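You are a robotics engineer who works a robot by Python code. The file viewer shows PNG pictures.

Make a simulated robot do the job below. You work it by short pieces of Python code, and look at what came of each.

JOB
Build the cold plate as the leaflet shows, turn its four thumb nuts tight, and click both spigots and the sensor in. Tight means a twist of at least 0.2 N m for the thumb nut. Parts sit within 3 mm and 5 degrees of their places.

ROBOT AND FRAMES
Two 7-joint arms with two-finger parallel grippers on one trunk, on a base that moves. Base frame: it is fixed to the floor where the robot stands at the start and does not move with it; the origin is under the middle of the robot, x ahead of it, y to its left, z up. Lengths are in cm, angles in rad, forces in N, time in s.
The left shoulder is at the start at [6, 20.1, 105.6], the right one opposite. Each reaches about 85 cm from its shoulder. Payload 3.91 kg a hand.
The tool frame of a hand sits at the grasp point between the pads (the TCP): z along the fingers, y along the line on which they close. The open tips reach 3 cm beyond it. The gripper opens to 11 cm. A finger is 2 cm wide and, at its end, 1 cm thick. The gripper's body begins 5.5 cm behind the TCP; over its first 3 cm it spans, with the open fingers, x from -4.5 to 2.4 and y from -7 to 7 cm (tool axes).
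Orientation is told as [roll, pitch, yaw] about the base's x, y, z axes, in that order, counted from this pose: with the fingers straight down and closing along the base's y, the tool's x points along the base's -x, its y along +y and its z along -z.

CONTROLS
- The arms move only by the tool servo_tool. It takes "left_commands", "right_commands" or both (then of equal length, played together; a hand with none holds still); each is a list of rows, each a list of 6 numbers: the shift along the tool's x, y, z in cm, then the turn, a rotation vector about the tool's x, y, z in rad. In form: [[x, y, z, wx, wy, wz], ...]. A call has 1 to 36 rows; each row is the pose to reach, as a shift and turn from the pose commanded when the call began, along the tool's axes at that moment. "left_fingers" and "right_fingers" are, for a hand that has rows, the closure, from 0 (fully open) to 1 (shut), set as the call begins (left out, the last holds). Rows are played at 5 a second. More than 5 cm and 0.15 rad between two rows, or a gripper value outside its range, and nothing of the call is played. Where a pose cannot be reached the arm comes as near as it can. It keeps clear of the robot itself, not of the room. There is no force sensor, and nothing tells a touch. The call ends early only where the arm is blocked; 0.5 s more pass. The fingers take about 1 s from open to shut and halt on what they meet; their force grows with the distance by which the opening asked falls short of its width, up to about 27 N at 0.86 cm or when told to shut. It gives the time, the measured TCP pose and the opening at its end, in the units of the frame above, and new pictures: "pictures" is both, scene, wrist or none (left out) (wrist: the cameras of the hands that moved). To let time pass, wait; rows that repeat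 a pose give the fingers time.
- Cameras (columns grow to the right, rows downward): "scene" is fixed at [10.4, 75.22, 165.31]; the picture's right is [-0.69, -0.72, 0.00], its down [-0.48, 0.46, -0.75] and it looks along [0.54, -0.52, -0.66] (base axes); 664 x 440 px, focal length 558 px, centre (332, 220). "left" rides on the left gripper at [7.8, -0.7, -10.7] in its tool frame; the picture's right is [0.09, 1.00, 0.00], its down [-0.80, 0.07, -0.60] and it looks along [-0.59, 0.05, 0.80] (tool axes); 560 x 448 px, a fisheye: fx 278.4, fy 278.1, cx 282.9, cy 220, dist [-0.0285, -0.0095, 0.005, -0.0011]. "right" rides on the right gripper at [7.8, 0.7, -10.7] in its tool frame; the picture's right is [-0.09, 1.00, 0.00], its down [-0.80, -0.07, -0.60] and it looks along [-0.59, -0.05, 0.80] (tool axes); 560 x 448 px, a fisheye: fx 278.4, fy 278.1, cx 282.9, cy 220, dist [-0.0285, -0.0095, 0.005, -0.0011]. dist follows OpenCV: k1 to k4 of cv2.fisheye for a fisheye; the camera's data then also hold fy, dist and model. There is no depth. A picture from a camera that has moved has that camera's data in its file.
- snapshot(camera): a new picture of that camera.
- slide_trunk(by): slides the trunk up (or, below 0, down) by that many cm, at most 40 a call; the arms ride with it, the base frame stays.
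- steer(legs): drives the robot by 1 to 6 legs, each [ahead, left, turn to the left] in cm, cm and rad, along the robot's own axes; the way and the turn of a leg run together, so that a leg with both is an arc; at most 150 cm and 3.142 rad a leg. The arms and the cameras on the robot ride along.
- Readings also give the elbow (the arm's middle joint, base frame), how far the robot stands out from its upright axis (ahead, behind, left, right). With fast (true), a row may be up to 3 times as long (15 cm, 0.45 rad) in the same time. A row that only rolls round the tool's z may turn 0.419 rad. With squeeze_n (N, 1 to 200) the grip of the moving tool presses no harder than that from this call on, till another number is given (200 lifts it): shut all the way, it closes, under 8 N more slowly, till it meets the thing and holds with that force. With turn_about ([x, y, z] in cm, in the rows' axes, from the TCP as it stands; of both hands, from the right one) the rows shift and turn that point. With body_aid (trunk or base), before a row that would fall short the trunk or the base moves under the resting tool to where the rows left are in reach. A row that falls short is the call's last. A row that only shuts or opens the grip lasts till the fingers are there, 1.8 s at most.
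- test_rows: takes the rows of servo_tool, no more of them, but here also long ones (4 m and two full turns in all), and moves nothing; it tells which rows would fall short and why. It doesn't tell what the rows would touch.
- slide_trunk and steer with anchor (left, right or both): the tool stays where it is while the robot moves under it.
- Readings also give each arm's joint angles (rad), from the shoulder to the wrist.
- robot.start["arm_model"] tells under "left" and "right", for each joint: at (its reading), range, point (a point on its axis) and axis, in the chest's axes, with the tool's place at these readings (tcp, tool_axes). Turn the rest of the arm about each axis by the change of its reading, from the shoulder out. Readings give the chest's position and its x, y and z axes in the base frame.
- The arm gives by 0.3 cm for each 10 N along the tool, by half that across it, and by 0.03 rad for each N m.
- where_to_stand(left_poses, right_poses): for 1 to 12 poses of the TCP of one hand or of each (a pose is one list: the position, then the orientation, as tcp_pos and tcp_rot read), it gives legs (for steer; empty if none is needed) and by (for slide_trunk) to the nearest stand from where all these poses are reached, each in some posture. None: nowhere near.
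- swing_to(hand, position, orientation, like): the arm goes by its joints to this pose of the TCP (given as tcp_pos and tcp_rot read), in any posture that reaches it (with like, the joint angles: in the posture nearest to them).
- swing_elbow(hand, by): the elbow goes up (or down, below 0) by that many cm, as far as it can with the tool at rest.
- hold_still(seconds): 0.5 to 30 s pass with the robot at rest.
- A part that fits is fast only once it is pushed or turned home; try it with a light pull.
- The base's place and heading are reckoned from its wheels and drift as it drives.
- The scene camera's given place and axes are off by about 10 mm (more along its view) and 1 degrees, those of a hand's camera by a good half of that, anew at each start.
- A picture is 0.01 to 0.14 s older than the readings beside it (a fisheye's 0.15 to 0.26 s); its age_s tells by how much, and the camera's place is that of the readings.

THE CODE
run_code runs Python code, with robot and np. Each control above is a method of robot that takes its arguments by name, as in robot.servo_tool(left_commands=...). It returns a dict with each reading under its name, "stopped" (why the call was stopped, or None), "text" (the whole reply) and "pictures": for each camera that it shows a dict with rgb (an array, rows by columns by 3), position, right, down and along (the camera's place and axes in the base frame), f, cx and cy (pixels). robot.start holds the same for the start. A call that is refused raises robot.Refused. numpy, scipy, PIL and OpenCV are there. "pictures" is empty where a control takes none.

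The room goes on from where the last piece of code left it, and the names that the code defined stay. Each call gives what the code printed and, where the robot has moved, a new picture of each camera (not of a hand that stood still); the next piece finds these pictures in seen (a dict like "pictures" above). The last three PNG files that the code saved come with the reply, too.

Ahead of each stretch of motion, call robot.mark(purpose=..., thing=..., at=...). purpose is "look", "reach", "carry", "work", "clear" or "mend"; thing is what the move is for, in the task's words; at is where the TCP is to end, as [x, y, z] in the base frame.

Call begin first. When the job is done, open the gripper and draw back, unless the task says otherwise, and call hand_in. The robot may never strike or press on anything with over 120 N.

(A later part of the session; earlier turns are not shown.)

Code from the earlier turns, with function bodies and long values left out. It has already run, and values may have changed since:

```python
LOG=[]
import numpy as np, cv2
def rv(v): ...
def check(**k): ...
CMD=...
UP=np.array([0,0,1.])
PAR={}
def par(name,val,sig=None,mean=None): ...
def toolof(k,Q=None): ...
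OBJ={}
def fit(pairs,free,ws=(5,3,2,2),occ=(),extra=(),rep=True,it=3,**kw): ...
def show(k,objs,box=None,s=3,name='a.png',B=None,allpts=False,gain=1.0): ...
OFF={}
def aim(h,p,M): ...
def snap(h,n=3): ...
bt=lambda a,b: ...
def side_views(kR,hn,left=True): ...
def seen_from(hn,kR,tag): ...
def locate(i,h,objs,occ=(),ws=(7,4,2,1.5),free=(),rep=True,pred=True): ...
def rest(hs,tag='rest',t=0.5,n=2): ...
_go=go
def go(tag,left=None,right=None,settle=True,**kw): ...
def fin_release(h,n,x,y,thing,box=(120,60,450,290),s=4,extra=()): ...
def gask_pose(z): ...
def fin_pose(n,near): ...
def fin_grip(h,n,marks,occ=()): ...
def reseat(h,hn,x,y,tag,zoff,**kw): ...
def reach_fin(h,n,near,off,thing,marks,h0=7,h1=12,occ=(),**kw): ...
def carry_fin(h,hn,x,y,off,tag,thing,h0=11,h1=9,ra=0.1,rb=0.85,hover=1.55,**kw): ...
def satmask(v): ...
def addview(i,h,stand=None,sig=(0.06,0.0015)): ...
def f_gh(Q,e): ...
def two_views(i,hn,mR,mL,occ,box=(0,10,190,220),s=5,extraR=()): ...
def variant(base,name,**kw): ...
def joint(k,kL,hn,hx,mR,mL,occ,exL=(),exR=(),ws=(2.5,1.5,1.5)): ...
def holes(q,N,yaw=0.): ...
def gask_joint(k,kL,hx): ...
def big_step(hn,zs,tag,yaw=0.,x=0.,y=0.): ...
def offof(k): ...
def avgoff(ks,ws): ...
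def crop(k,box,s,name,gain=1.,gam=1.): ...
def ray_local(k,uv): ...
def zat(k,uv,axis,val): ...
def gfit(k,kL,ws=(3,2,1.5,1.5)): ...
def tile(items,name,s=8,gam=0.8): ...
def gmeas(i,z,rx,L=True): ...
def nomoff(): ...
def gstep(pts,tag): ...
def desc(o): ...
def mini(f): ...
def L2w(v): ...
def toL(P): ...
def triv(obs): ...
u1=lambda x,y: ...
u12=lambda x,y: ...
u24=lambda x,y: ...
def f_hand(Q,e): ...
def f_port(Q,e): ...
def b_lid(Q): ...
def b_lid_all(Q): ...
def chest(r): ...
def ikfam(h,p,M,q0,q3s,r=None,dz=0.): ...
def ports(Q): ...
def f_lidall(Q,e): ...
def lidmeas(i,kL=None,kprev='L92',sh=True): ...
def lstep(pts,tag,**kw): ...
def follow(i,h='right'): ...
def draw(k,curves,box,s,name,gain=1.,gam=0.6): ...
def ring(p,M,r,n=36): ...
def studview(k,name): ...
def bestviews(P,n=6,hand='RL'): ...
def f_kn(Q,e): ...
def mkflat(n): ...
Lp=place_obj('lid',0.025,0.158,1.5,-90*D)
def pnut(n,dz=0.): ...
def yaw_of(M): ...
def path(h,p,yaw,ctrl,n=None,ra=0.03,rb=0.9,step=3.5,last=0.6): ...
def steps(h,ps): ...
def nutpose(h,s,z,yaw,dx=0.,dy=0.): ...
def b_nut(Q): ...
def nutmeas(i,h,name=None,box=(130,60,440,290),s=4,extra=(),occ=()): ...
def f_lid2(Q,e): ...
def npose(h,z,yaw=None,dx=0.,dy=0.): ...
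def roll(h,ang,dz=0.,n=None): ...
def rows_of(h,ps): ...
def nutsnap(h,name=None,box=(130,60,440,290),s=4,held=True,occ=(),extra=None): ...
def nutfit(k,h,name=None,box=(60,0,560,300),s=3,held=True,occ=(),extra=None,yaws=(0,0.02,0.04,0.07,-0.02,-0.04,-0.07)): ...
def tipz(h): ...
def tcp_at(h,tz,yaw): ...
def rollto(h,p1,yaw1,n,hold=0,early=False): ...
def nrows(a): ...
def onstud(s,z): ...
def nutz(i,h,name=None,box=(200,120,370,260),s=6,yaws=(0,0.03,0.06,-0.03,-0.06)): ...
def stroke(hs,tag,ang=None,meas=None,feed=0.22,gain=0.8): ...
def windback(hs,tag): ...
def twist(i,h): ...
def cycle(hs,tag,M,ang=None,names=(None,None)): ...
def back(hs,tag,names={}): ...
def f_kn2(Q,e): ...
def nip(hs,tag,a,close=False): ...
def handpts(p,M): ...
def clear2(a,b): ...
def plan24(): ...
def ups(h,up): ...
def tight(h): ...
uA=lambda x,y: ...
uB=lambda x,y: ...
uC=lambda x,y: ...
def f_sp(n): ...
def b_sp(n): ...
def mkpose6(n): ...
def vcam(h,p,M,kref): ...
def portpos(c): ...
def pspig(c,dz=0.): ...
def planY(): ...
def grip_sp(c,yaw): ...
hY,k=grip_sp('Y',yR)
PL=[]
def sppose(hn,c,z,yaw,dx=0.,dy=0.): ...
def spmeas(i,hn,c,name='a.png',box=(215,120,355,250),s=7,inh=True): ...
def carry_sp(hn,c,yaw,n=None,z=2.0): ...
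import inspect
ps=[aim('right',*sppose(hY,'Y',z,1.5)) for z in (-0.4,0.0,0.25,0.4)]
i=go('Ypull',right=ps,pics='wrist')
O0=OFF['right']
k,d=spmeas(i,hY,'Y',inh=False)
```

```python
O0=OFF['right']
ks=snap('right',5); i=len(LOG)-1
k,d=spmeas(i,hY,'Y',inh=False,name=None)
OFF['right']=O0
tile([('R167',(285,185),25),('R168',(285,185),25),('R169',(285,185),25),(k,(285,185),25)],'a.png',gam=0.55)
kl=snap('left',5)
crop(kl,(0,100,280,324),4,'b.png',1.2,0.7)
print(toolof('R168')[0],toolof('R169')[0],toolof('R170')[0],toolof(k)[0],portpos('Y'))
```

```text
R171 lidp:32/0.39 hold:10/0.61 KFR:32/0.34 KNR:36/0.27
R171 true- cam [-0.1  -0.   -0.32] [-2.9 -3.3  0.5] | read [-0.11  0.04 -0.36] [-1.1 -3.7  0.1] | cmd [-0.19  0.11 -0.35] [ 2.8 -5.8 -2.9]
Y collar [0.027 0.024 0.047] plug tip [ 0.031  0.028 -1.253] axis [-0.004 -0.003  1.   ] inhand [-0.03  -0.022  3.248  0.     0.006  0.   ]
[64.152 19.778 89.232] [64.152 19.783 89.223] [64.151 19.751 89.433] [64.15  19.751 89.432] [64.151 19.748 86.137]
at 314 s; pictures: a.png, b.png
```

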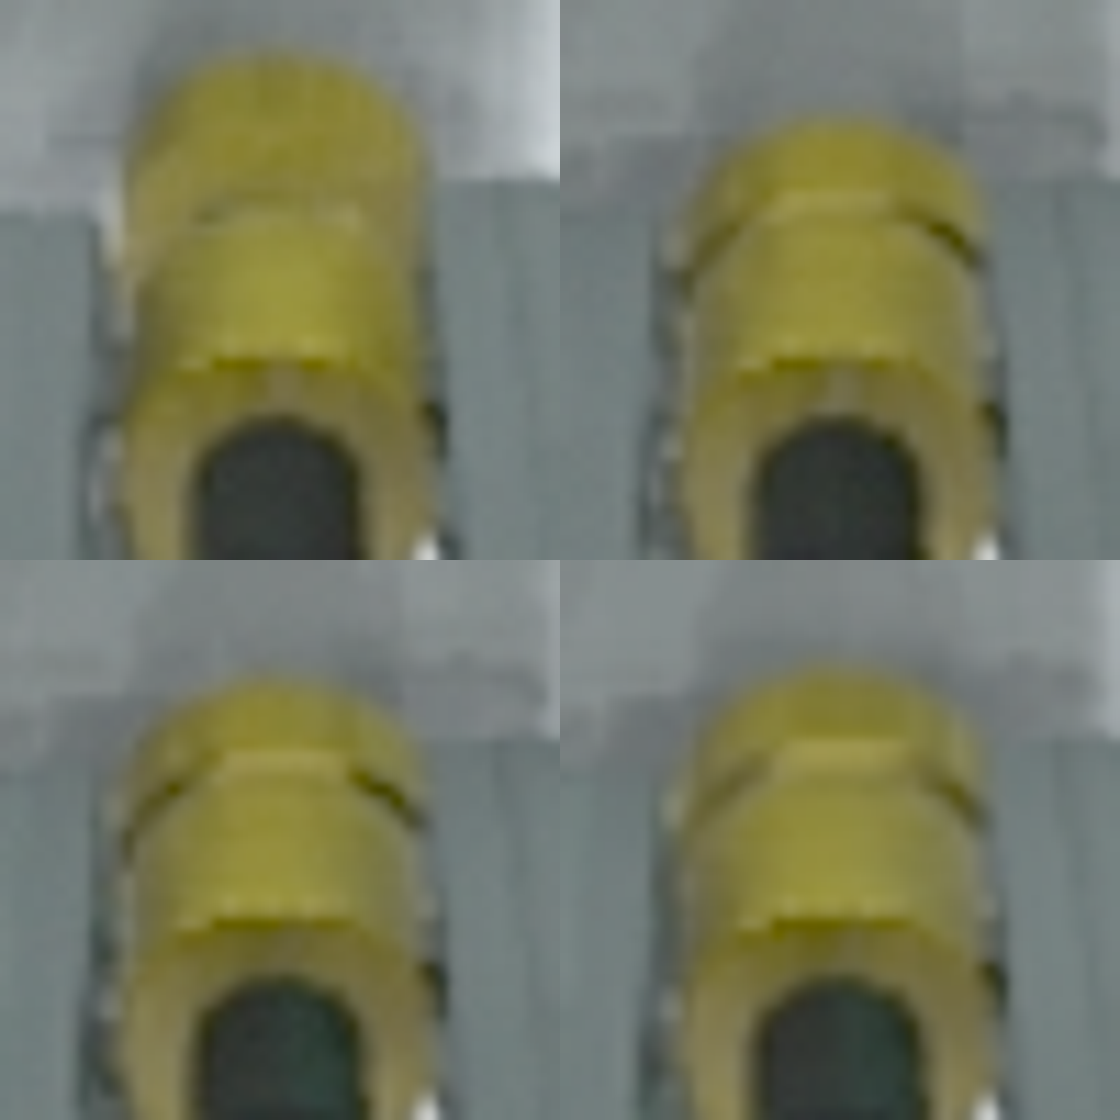

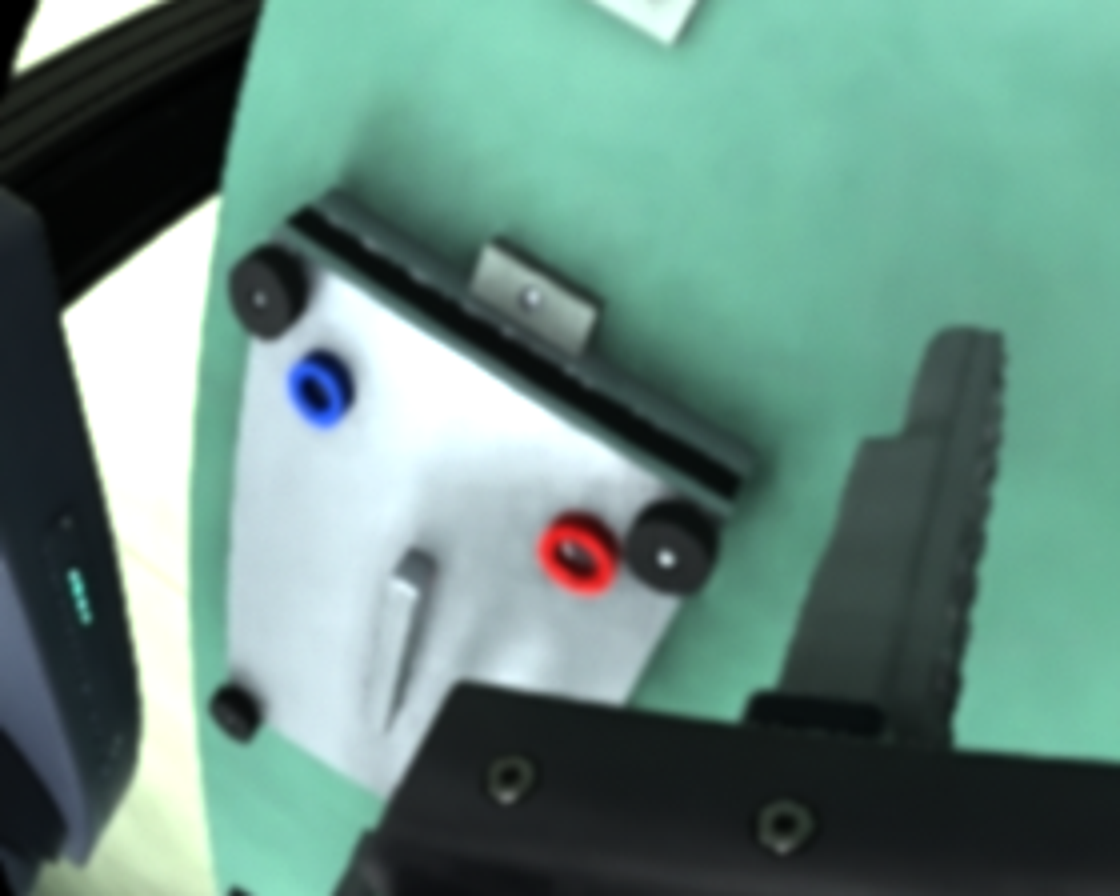

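```python
ps=[aim('right',*sppose(hY,'Y',z,1.5)) for z in (0.55,0.72)]
i=go('Ypull2',right=ps,pics='wrist')
O0=OFF['right']
k,d=spmeas(i,hY,'Y',inh=False,name=None)
print(offof(k),toolof(k)[0]); OFF['right']=O0
tile([('R167',(285,185),25),('R169',(285,185),25),('R171',(285,185),25),(k,(285,185),25)],'a.png',gam=0.55)
```

```text
173 Ypull2 right n 3 tcp [64.28 19.73 89.94] rot [0.002 0.002 1.498] err [-0.064  0.093 -0.165] [ 0.004 -0.002 -0.002] gap 1.46 q [-0.45, 0.998, 0.415, 1.571, -0.73, 1.019, -0.248] zc 105.48
R173 lidp:29/0.39 hold:10/0.46 KFR:34/0.32 KNR:36/0.30
R173 true- cam [-0.22  0.13 -0.2 ] [-1.9 -1.5 -0.8] | read [-0.12 -0.01 -0.08] [ 0.  -1.  -1.3] | cmd [-0.18  0.08 -0.25] [ 3.9 -3.1 -3.4]
Y collar [ 0.032 -0.     0.473] plug tip [ 0.033  0.005 -0.827] axis [-0.001 -0.004  1.   ] inhand [-0.03  -0.022  3.248  0.     0.006  0.   ]
(array([-0.181,  0.085, -0.248]), array([ 0.004, -0.003, -0.003])) [64.163 19.722 89.858]
at 315 s; pictures: scene, right, a.png
```

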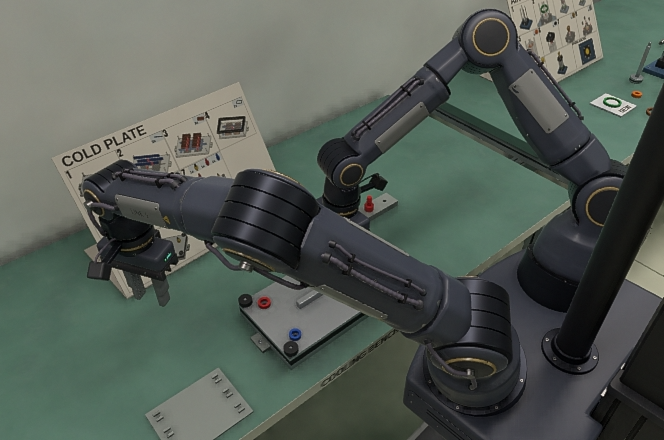

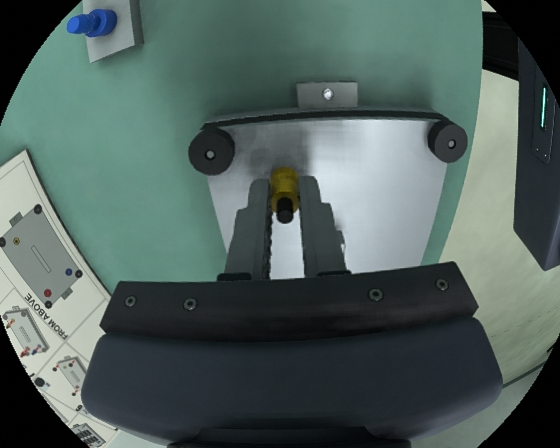

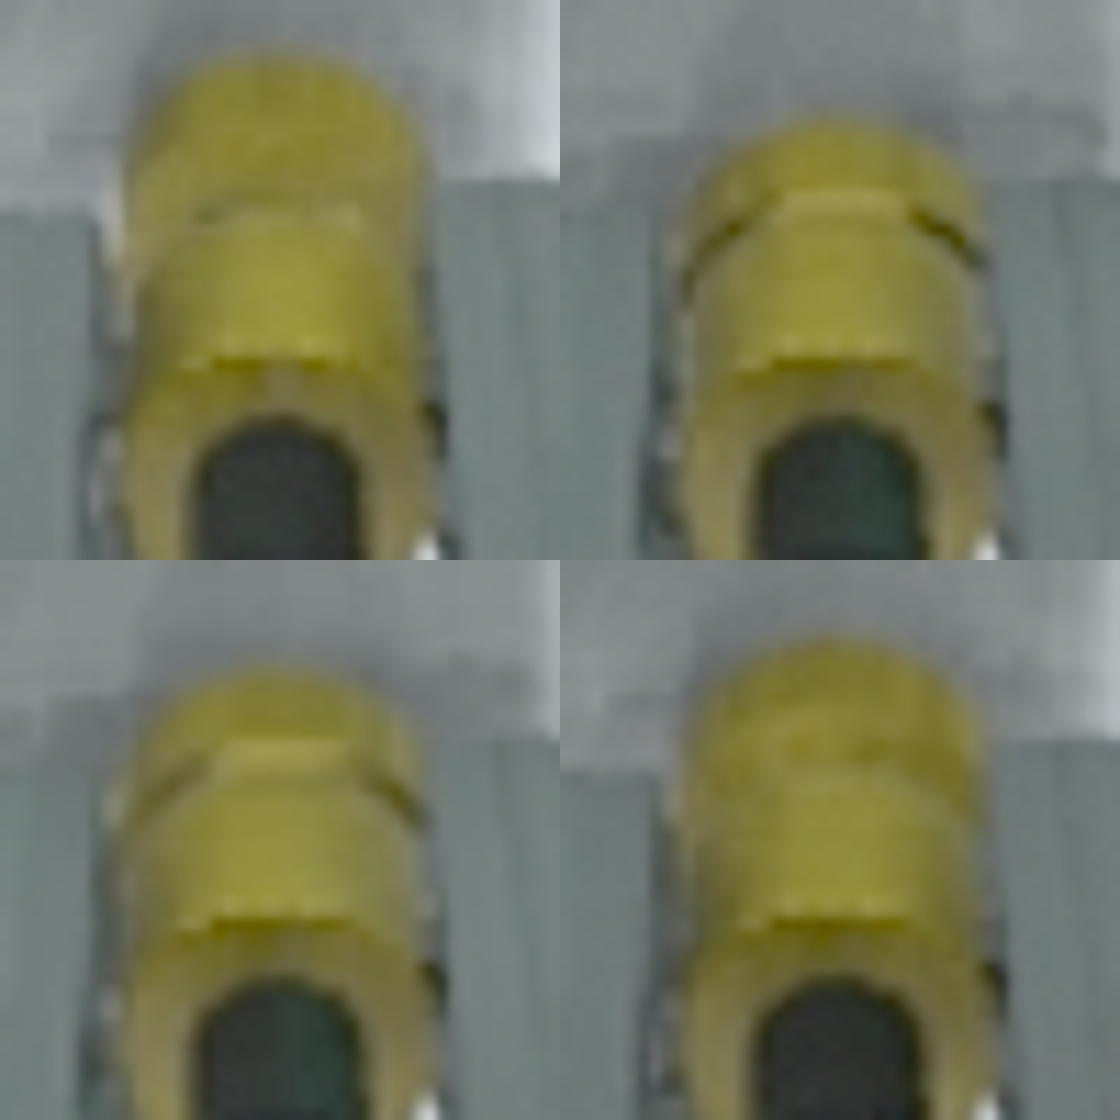

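```python
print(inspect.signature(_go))
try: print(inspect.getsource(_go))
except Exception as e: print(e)
robot.mark(purpose='mend',thing='sensor: take it higher on its collar',at=[float(v) for v in sppose(hY,'Y',0.2,1.5)[0]])
ps=[aim('right',*sppose(hY,'Y',z,1.5)) for z in (0.3,0.08,0.08,0.08)]
i=go('Yregrip',right=ps,rf=2.1,pics='wrist')
O0=OFF['right']
k,d=spmeas(i,hY,'Y',inh=False,name=None)
print(offof(k),toolof(k)[0]); OFF['right']=O0
tile([('R167',(285,190),30),('R169',(285,190),30),('R173',(285,190),30),(k,(285,190),30)],'a.png',gam=0.55)
```

```text
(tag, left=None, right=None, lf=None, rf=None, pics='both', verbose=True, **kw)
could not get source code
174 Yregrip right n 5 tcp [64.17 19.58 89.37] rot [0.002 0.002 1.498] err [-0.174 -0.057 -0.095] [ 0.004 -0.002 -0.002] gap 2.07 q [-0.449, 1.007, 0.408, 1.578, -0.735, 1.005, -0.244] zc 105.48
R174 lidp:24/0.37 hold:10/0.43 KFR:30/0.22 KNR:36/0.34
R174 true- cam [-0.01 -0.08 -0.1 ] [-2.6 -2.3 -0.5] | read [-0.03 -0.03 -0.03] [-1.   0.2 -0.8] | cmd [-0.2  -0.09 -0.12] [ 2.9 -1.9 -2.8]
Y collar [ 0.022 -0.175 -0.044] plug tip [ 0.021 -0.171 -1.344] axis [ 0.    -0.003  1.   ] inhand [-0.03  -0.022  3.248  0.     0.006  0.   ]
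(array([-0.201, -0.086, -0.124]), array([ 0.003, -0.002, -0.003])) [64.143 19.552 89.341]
at 316 s; pictures: scene, right, a.png
```

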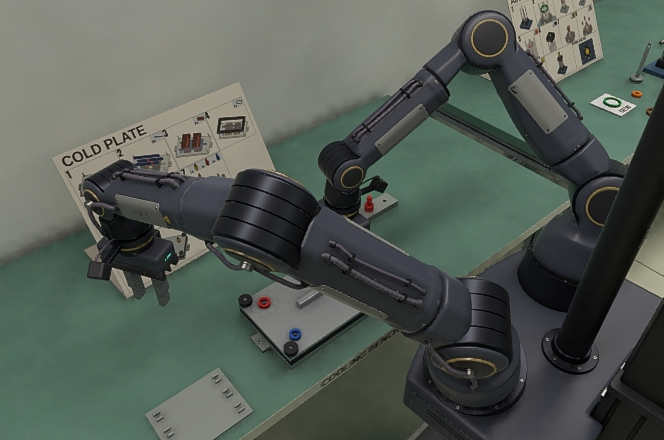

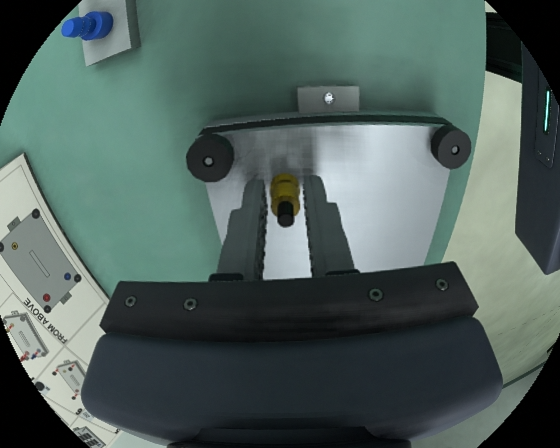

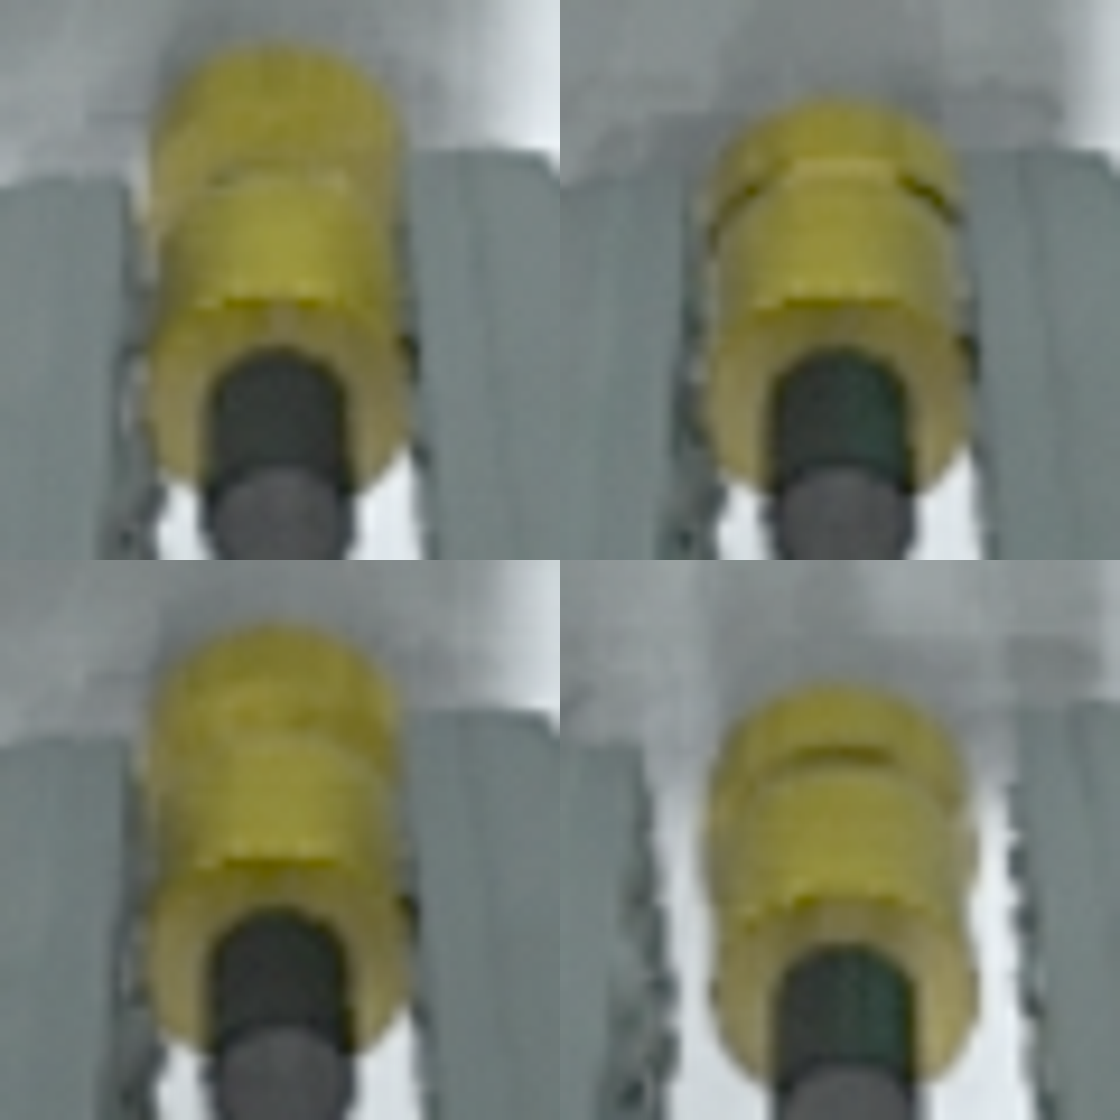

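```python
def placed(c):
    n='P'+c; par(n,np.r_[portpos(c),0,0],sig=(0.02,0.02,0.5,0.005,0.005))
    variant('S'+c,n,names=[n,'spD'+c],pose=mkpose6(n)); return n
PY=placed('Y')
for k in ['R167','R168','R169','R171','R173','R174']:
    t,N=OBJ[hY]['pose'](PAR,k); PAR[PY][:]=np.r_[portpos('Y')[:2],t[2] if k!='R174' else portpos('Y')[2]-0.05,0,0]
    B,sd=fit([(k,PY)],[PY],ws=(3,2,1.5),rep=False)
    print(k,PAR[PY][:3]-portpos('Y'),PAR[PY][3:],sd[PY][2],'tcp',toolof(k)[0]-portpos('Y'))
show('R174',[Lp,PY],(255,160,315,235),14,'a.png',B=B)
crop('R174',(255,160,315,235),14,'b.png',1.5,0.6)
print(ports(PAR)); print([ (k,PAR[k]) for k in PAR if 'hold' in k.lower()])
```

```text
R167 [0.016 0.006 0.812] [-0.002  0.002] 0.033599776791341705 tcp [0.016 0.006 4.008]
R168 [ 0.011  0.016 -0.055] [ 0.001 -0.001] 0.033859816148111135 tcp [0.001 0.03  3.095]
R169 [ 0.013  0.013 -0.059] [ 0.002 -0.   ] 0.033585315531091446 tcp [0.002 0.036 3.086]
R171 [0.01  0.002 0.097] [-0.002  0.001] 0.03313408691335832 tcp [-0.     0.003  3.295]
R173 [0.019 0.006 0.492] [0.002 0.002] 0.03318280670696858 tcp [ 0.012 -0.025  3.72 ]
R174 [0.003 0.001 0.093] [-0.001 -0.003] 0.0296807499597192 tcp [-0.007 -0.196  3.204]
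[(np.float64(-8.799981640319016), np.float64(4.800527229854258), np.float64(1.203332102927729), np.float64(0.7831505514043712), np.float64(1.347565469566686)), (np.float64(-8.800749887196561), np.float64(-4.799883125767962), np.float64(1.0993733931527692), np.float64(0.6870825984277619), np.float64(1.347565469566686)), (np.float64(8.800500136027702), np.float64(3.200200177443625), np.float64(0.884225930860299), np.float64(0.4499647866756537), np.float64(1.3644262594178074))]
[('hold', array([73.625,  1.18 , -0.072])), ('holdD', array([ 3.978, 14.994,  1.415]))]
at 316 s; pictures: a.png, b.png
```

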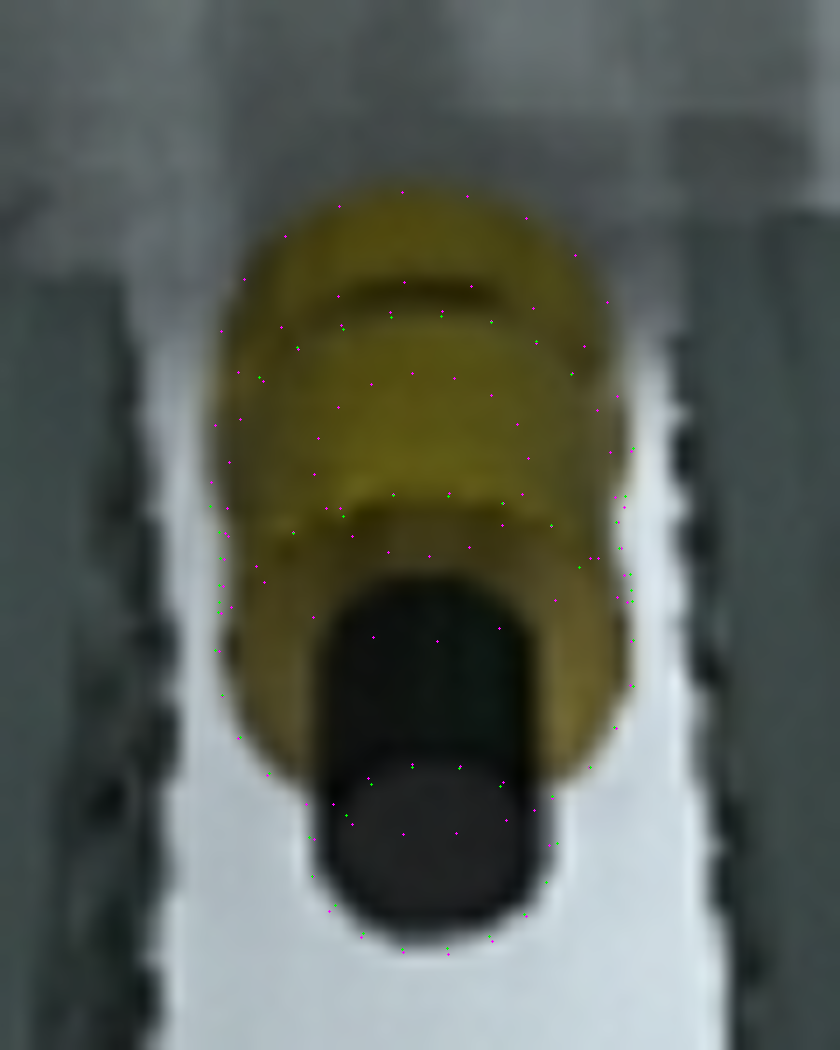

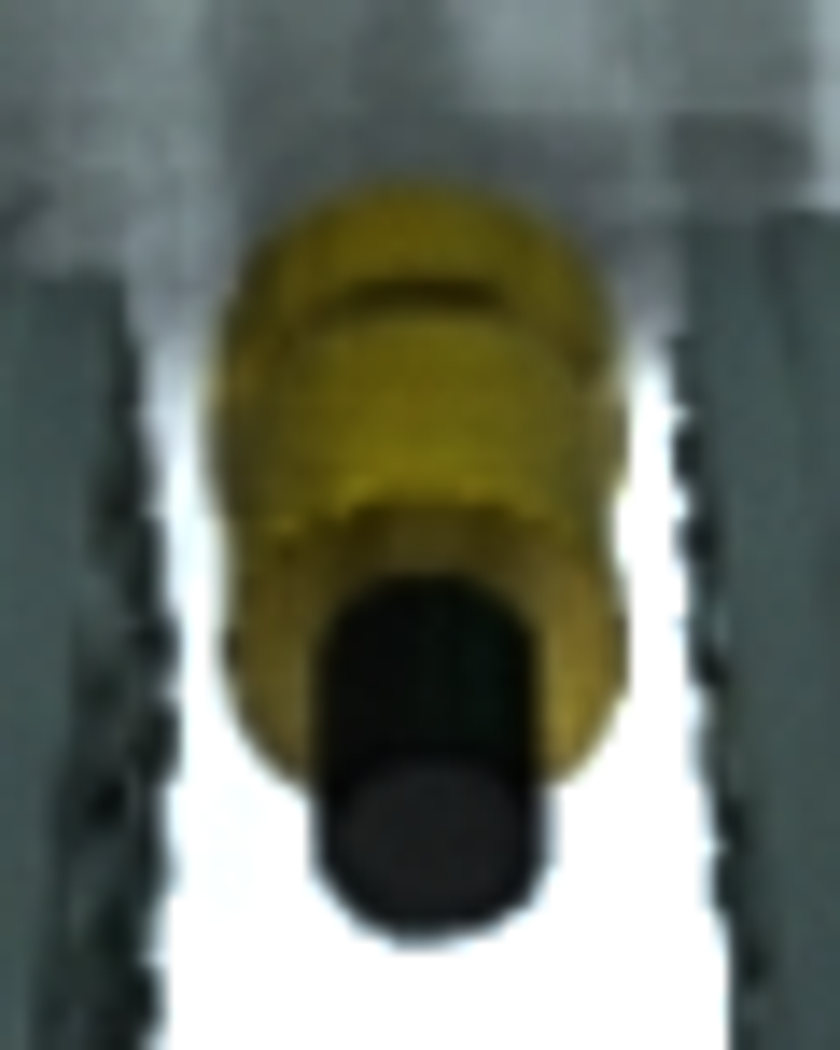

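```python
p0,M0=CMD['right']; p1=p0+np.array([0,0.12,0.5])
i=go('Yregrip2',right=[(p1,M0)]*4,rf=0,pics='wrist')
O0=OFF['right']
k,d=spmeas(i,hY,'Y',inh=False,name=None)
print(offof(k),toolof(k)[0]); OFF['right']=O0
def spz(k,c,z0=0.):
    n='P'+c; PAR[n][:]=np.r_[portpos(c)+UP*z0,0,0]
    B,sd=fit([(k,n)],[n],ws=(4,3,2,1.5),rep=False)
    print(k,'part',PAR[n][:3]-portpos(c),PAR[n][3:],'tcp',toolof(k)[0]-portpos(c),'true-cmd',offof(k)[0]); return B
B=spz(k,'Y',0.1)
show(k,[Lp,PY],(255,160,315,235),14,'a.png',B=B)
```

```text
175 Yregrip2 right n 5 tcp [64.13 19.6  89.88] rot [0.004 0.004 1.497] err [-0.214 -0.157 -0.085] [ 0.002  0.    -0.003] gap 1.44 q [-0.452, 1.004, 0.412, 1.567, -0.73, 1.021, -0.248] zc 105.48
R175 lidp:27/0.36 hold:10/0.50 KFR:31/0.26 KNR:36/0.29
R175 true- cam [-0.17  0.01  0.06] [-2.  -2.5 -0.3] | read [ 0.03  0.09 -0.1 ] [-1.4 -1.2 -0.5] | cmd [-0.18 -0.06 -0.18] [ 0.7 -1.2 -3.5]
Y collar [ 0.026 -0.039  0.395] plug tip [ 0.025 -0.038 -0.905] axis [ 0.001 -0.001  1.   ] inhand [-0.03  -0.022  3.248  0.     0.006  0.   ]
(array([-0.185, -0.063, -0.185]), array([ 0.001, -0.001, -0.003])) [64.159 19.695 89.78 ]
R175 part [0.009 0.016 0.192] [ 0.002 -0.001] tcp [ 0.009 -0.053  3.643] true-cmd [-0.185 -0.063 -0.185]
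at 317 s; pictures: scene, right, a.png
```

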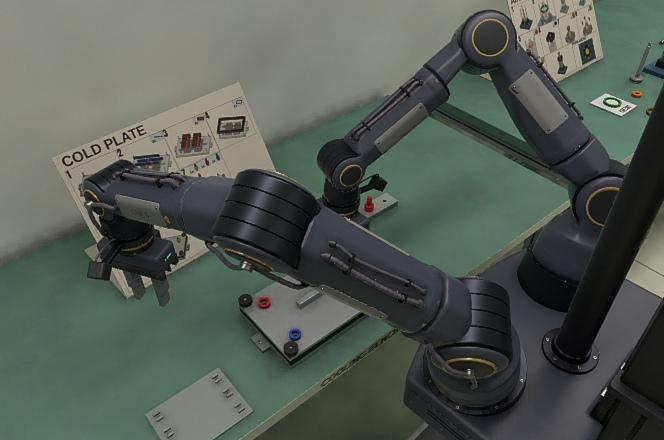

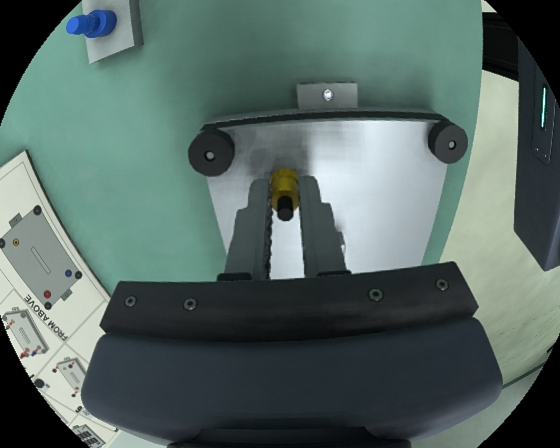

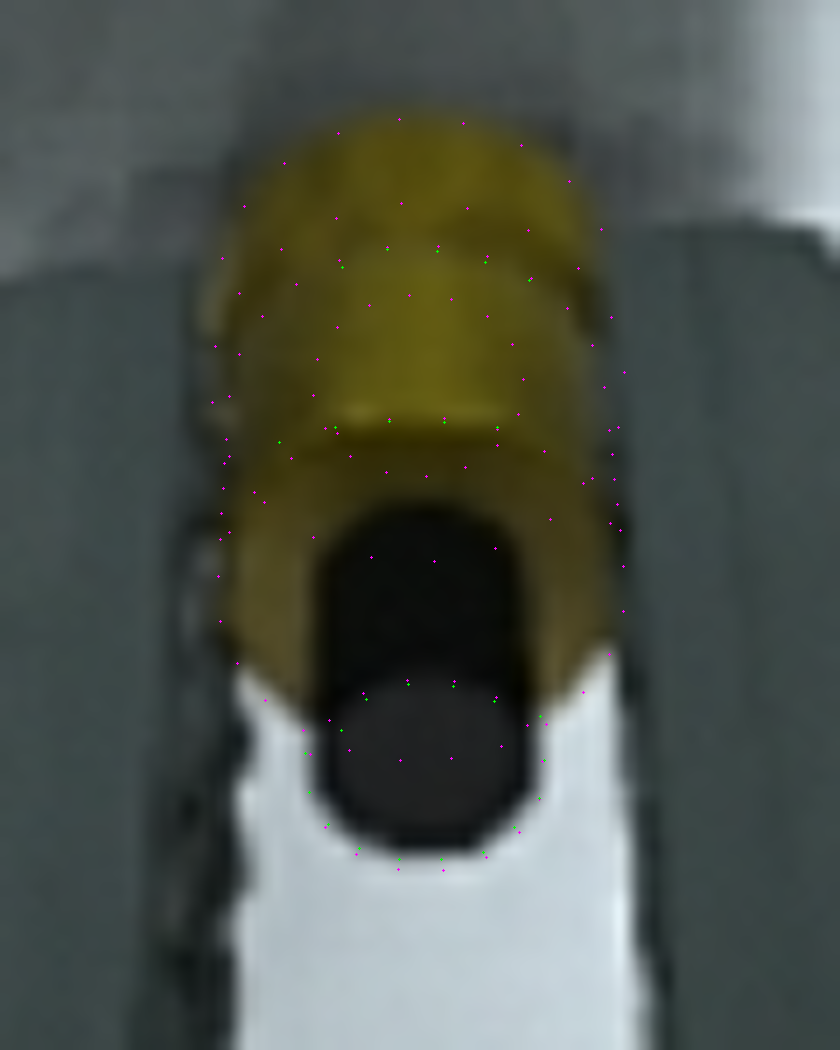

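```python
robot.mark(purpose='work',thing='click the sensor into its port',at=[float(v) for v in portpos('Y')+UP*3.39])
p0,M0=CMD['right']
ps=[(np.r_[p0[0],p0[1]-0.04,z],M0) for z in (89.6,89.25,88.95,88.7,88.5)]
i=go('Ypress3',right=ps,pics='wrist')
def look(i,c,hn,z0=0.):
    O0=OFF['right']
    k,d=spmeas(i,hn,c,inh=False,name=None); OFF['right']=O0
    B=spz(k,c,z0); return k,B
k,B=look(i,'Y',hY)
show(k,[Lp,PY],(255,160,315,235),14,'a.png',B=B)
```

```text
176 Ypress3 right n 6 tcp [64.15 19.62 89.47] rot [0.001 0.002 1.497] err [-0.194 -0.097  0.97 ] [ 0.004 -0.003 -0.003] gap 1.45 q [-0.452, 1.012, 0.407, 1.567, -0.733, 1.009, -0.246] zc 105.52
R176 lidp:28/0.43 hold:10/0.48 KFR:34/0.25 KNR:36/0.26
R176 true- cam [-0.2   0.06  0.09] [-1.7 -2.1  0.6] | read [-0.    0.05  0.03] [-0.9 -0.8 -0.4] | cmd [-0.2  -0.04  1.  ] [ 2.9 -3.9 -3.4]
Y collar [ 0.023 -0.053  0.113] plug tip [ 0.025 -0.049 -1.187] axis [-0.002 -0.003  1.   ] inhand [-0.03  -0.022  3.248  0.     0.006  0.   ]
R176 part [-0.003  0.016 -0.051] [ 0.003 -0.   ] tcp [-0.004 -0.074  3.361] true-cmd [-0.197 -0.044  0.998]
at 319 s; pictures: scene, right, a.png
```

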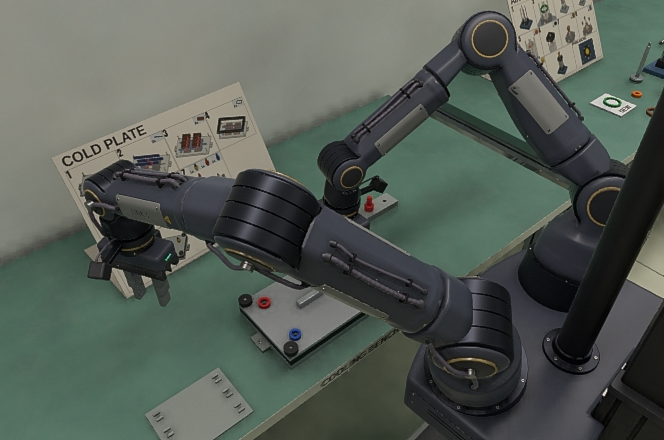

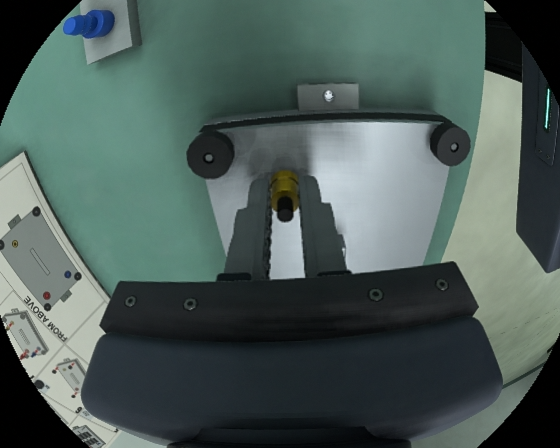

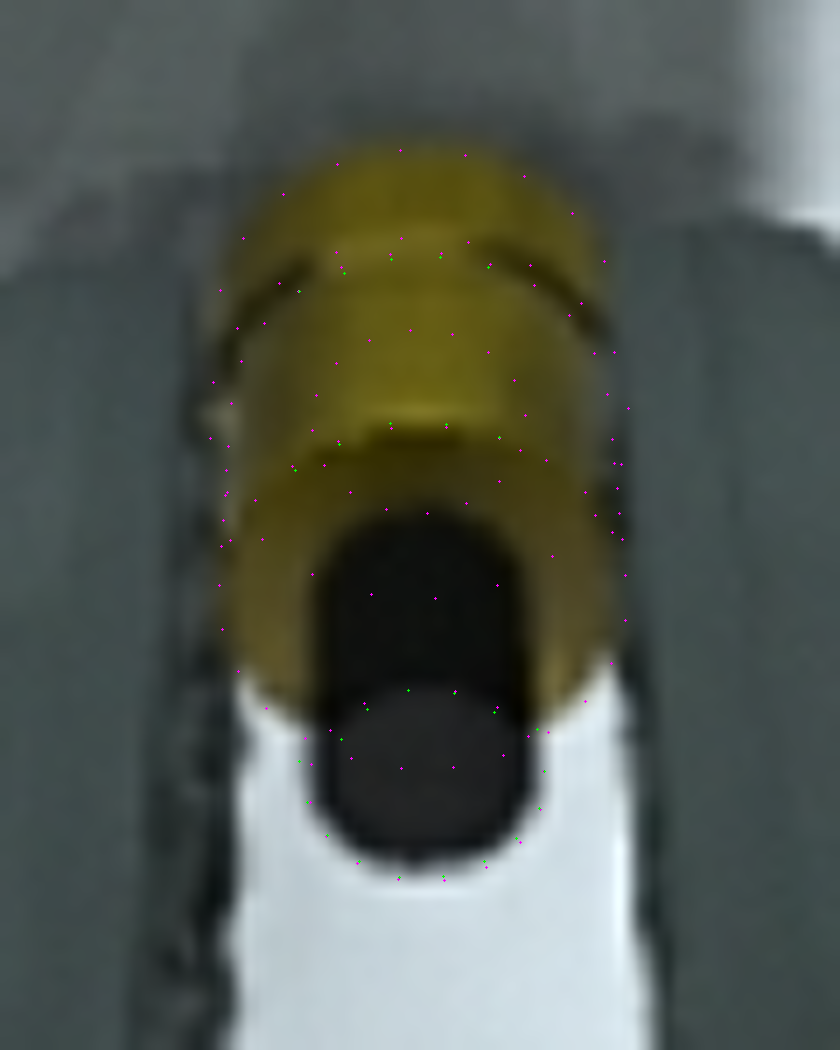

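```python
p0,M0=CMD['right']
i=go('Yease',right=[(np.r_[p0[:2],z],M0) for z in (89.1,89.5)],pics='wrist',settle=False)
k,B=look(i,'Y',hY)
ps=[(np.r_[p0[:2],z],M0) for z in (89.5,89.5,89.5,89.75,90.0,90.2)]
i=go('Ypull3',right=ps,rf=0,pics='wrist',squeeze_n=2)
k,B=look(i,'Y',hY)
show(k,[Lp,PY],(255,155,315,230),14,'a.png',B=B)
```

```text
177 Yease right n 2 tcp [64.15 19.63 89.48] rot [0.003 0.004 1.497] err [-0.194 -0.087 -0.02 ] [ 0.002 -0.001 -0.003] gap 1.44 q [-0.454, 1.007, 0.407, 1.573, -0.733, 1.009, -0.244] zc 105.45
R177 lidp:26/0.43 hold:10/0.47 KFR:32/0.31 KNR:36/0.32
R177 true- cam [-0.19  0.07  0.01] [-2.2 -1.   0.6] | read [ 0.    0.06 -0.07] [-0.9 -1.7 -0.3] | cmd [-0.19 -0.02 -0.09] [ 1.1 -2.7 -3.3]
Y collar [ 0.025 -0.038  0.029] plug tip [ 0.026 -0.036 -1.271] axis [-0.001 -0.001  1.   ] inhand [-0.03  -0.022  3.248  0.     0.006  0.   ]
R177 part [ 0.011  0.01  -0.05 ] [ 0.001 -0.002] tcp [ 0.003 -0.053  3.277] true-cmd [-0.19  -0.023 -0.086]
178 Ypull3 right n 7 tcp [64.25 19.82 90.2 ] rot [0.002 0.005 1.497] err [-0.094  0.103  0.   ] [ 0.001 -0.002 -0.003] gap 1.6 q [-0.457, 0.997, 0.41, 1.567, -0.724, 1.025, -0.248] zc 105.5
R178 lidp:28/0.39 hold:10/0.57 KFR:31/0.40 KNR:36/0.29
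R178 true- cam [-0.12 -0.   -0.14] [-2.2 -1.9  0.5] | read [-0.1  -0.12 -0.25] [-2.7 -2.1 -1.3] | cmd [-0.2  -0.02 -0.25] [-1.8 -4.  -4.3]
Y collar [ 0.023 -0.046  0.568] plug tip [ 0.026 -0.048 -0.732] axis [-0.002  0.002  1.   ] inhand [-0.03  -0.022  3.248  0.     0.006  0.   ]
R178 part [-0.001  0.021 -0.031] [ 0.004 -0.001] tcp [-0.003 -0.052  3.816] true-cmd [-0.197 -0.022 -0.247]
at 321 s; pictures: scene, right, a.png
```

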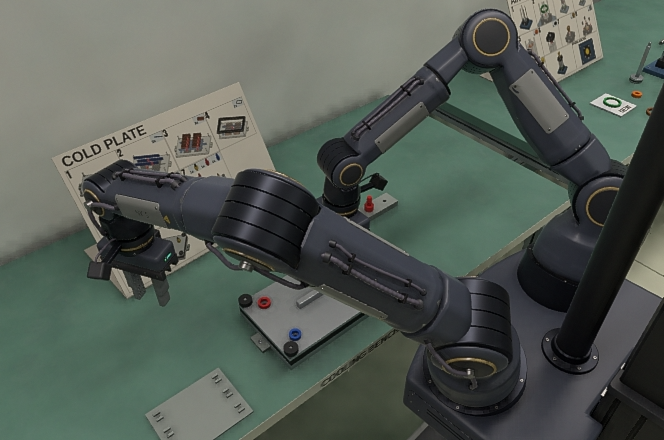

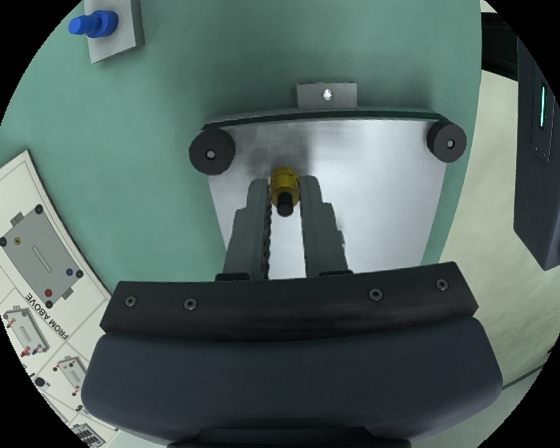

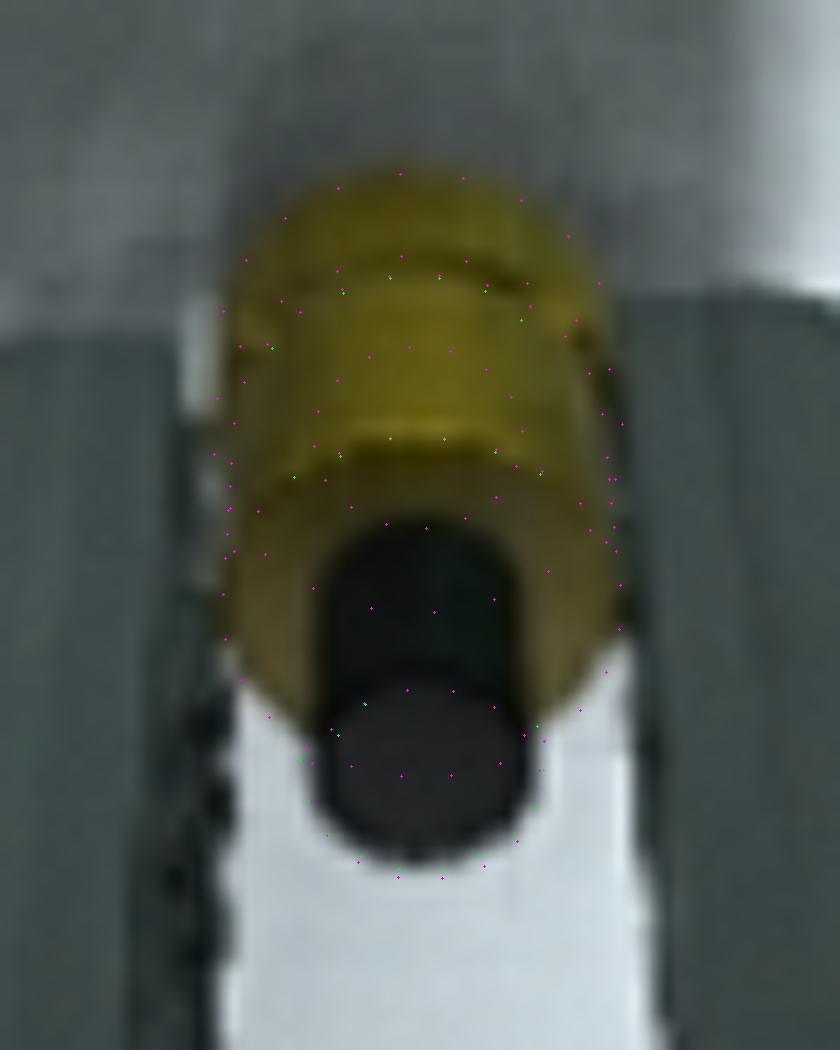

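```python
p0,M0=CMD['right']
ps=[(np.r_[p0[:2],z],M0) for z in (90.2,90.2,90.4,90.58)]
i=go('Ypull4',right=ps,rf=0,pics='wrist',squeeze_n=5)
k,B=look(i,'Y',hY)
show(k,[Lp,PY],(255,155,315,230),14,'a.png',B=B)
```

```text
179 Ypull4 right n 5 tcp [64.24 19.66 90.64] rot [0.006 0.004 1.498] err [-0.104 -0.057  0.06 ] [ 0.002  0.002 -0.002] gap 0.83 q [-0.454, 0.99, 0.415, 1.564, -0.716, 1.035, -0.258] zc 105.5
R179 lidp:39/0.38 hold:11/0.52 KFR:32/0.34 KNR:36/0.26
R179 true- cam [ 0.02 -0.03 -0.1 ] [-2.1 -1.4 -1.4] | read [-0.07  0.08 -0.06] [-0.6 -2.3 -0.4] | cmd [-0.18  0.03 -0.  ] [ 1.6 -0.2 -2.5]
Y collar [0.027 0.012 1.192] plug tip [ 0.025  0.014 -0.108] axis [ 0.002 -0.001  1.   ] inhand [-0.03  -0.022  3.248  0.     0.006  0.   ]
R179 part [-0.002  0.007 -0.024] [ 0.001 -0.001] tcp [ 0.017 -0.005  4.44 ] true-cmd [-0.176  0.025 -0.003]
at 324 s; pictures: scene, right, a.png
```

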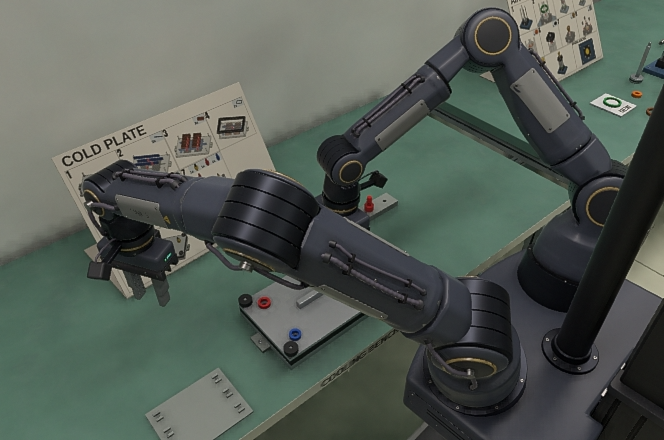

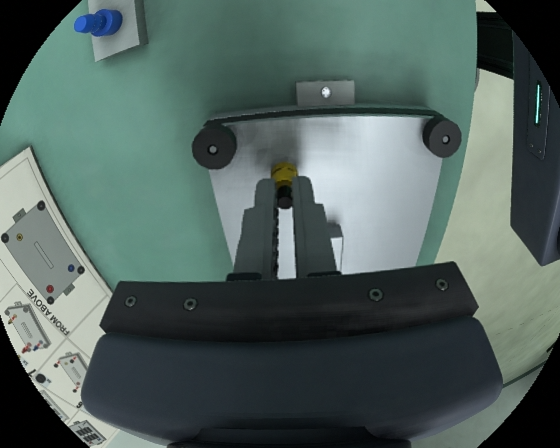

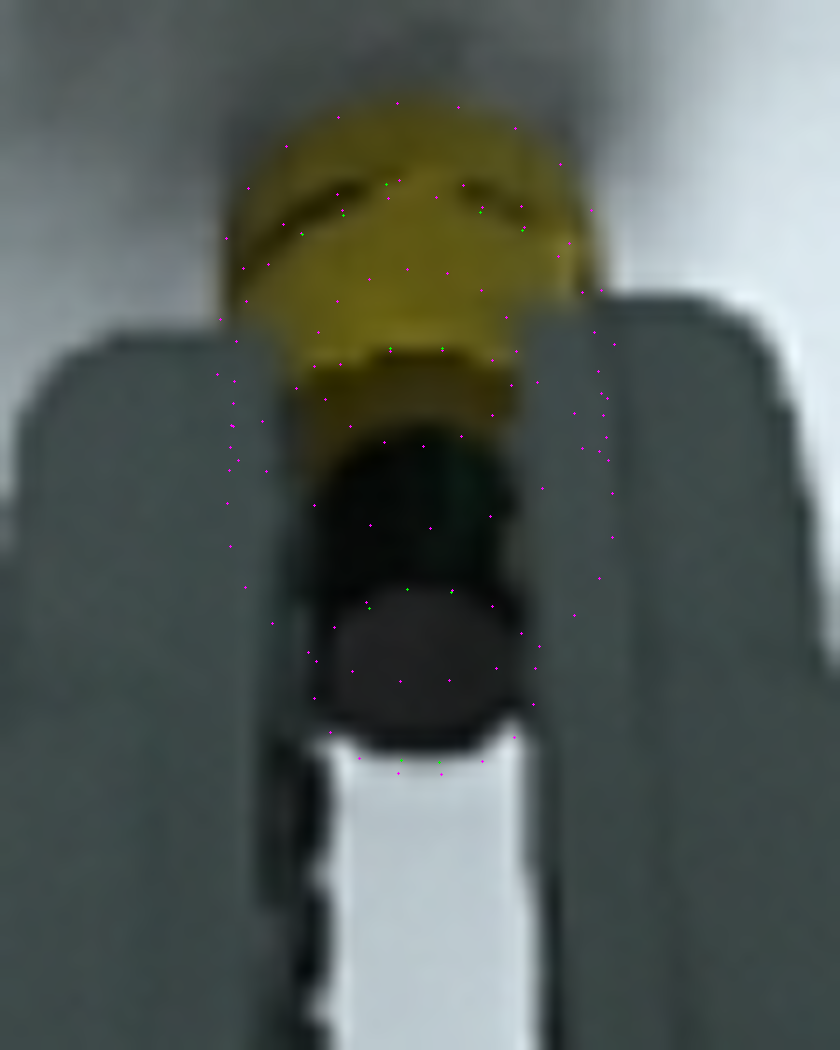

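```python
PAR[PY][:]=np.r_[portpos('Y')+UP*-0.04,0,0]; PL.append(PY)
def pspig(c,dz=0.): return np.r_[PAR['S'+c][:2],83.49]+UP*(0.4+2.987+dz)
OFF['right']=(np.array([-0.2,-0.05,-0.02]),np.eye(3))
def tipclear(ps,things,gap):
    """least distance of the finger boxes to upright cylinders (x,y,top,r) along the rows"""
    q=[CMD['right']]+ps; best=(99,None)
    g=np.array([[x,s*y,z] for x in (-1,0,1) for s in (-1,1) for y in (gap/2,gap/2+1.0) for z in (3,2,1)])
    for j,(a,b) in enumerate(zip(q,q[1:])):
        for t in (0.33,0.67,1):
            P_=(a[0]*(1-t)+b[0]*t+OFF['right'][0])+g@b[1].T
            for n,(x,y,top,r) in things.items():
                dr=np.maximum(np.hypot(P_[:,0]-x,P_[:,1]-y)-r,0); dz=np.maximum(P_[:,2]-top,0)
                m=np.hypot(dr,dz).min()
                if m<best[0]: best=(m,n,j)
    return best
p0,M0=CMD['right']
ps=[(p0,M0)]*2+path('right',pspig('R',0.4),1.2,lambda a,b:[a+UP*3.5,a+UP*5.5,(a+b)/2*[1,1,0]+[0,0,95],b+UP*9,b+UP*6,b+UP*2.5],ra=0.2,rb=0.8,step=3.0)
for p,M in ps: print(p)
print(steps('right',ps))
print(tipclear(ps,{'sensor':(*portpos('Y')[:2],88.8,0.45)},3.6),tipclear(ps,{'blue':(*PAR['SB'][:2],87.3,0.6),'nut':(67.8,16.7,86.9,1.3)},3.6),tipclear(ps,{'red':(*PAR['SR'][:2],87.3,0.6)},3.6))
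print(check(right=ps))
```

```text
[64.344 19.717 90.58 ]
[64.344 19.717 90.58 ]
[64.451 19.509 92.54 ]
[65.214 18.021 94.069]
[66.356 15.795 94.732]
[67.62  13.33  95.008]
[68.943 10.751 95.043]
[70.281  8.144 94.85 ]
[71.584  5.603 94.36 ]
[72.767  3.296 93.368]
[73.581  1.709 91.536]
[73.82   1.243 89.283]
[73.831  1.221 87.897]
[73.836  1.211 87.297]
(np.float64(2.936494630327336), np.float64(0.06489376859623694))
(np.float64(1.298970741301148), 'sensor', 2) (np.float64(0.9542244758195286), 'nut', 0) (np.float64(1.0482838008857978), 'red', 11)
every row is in reach
at 324 s; pictures: scene
```

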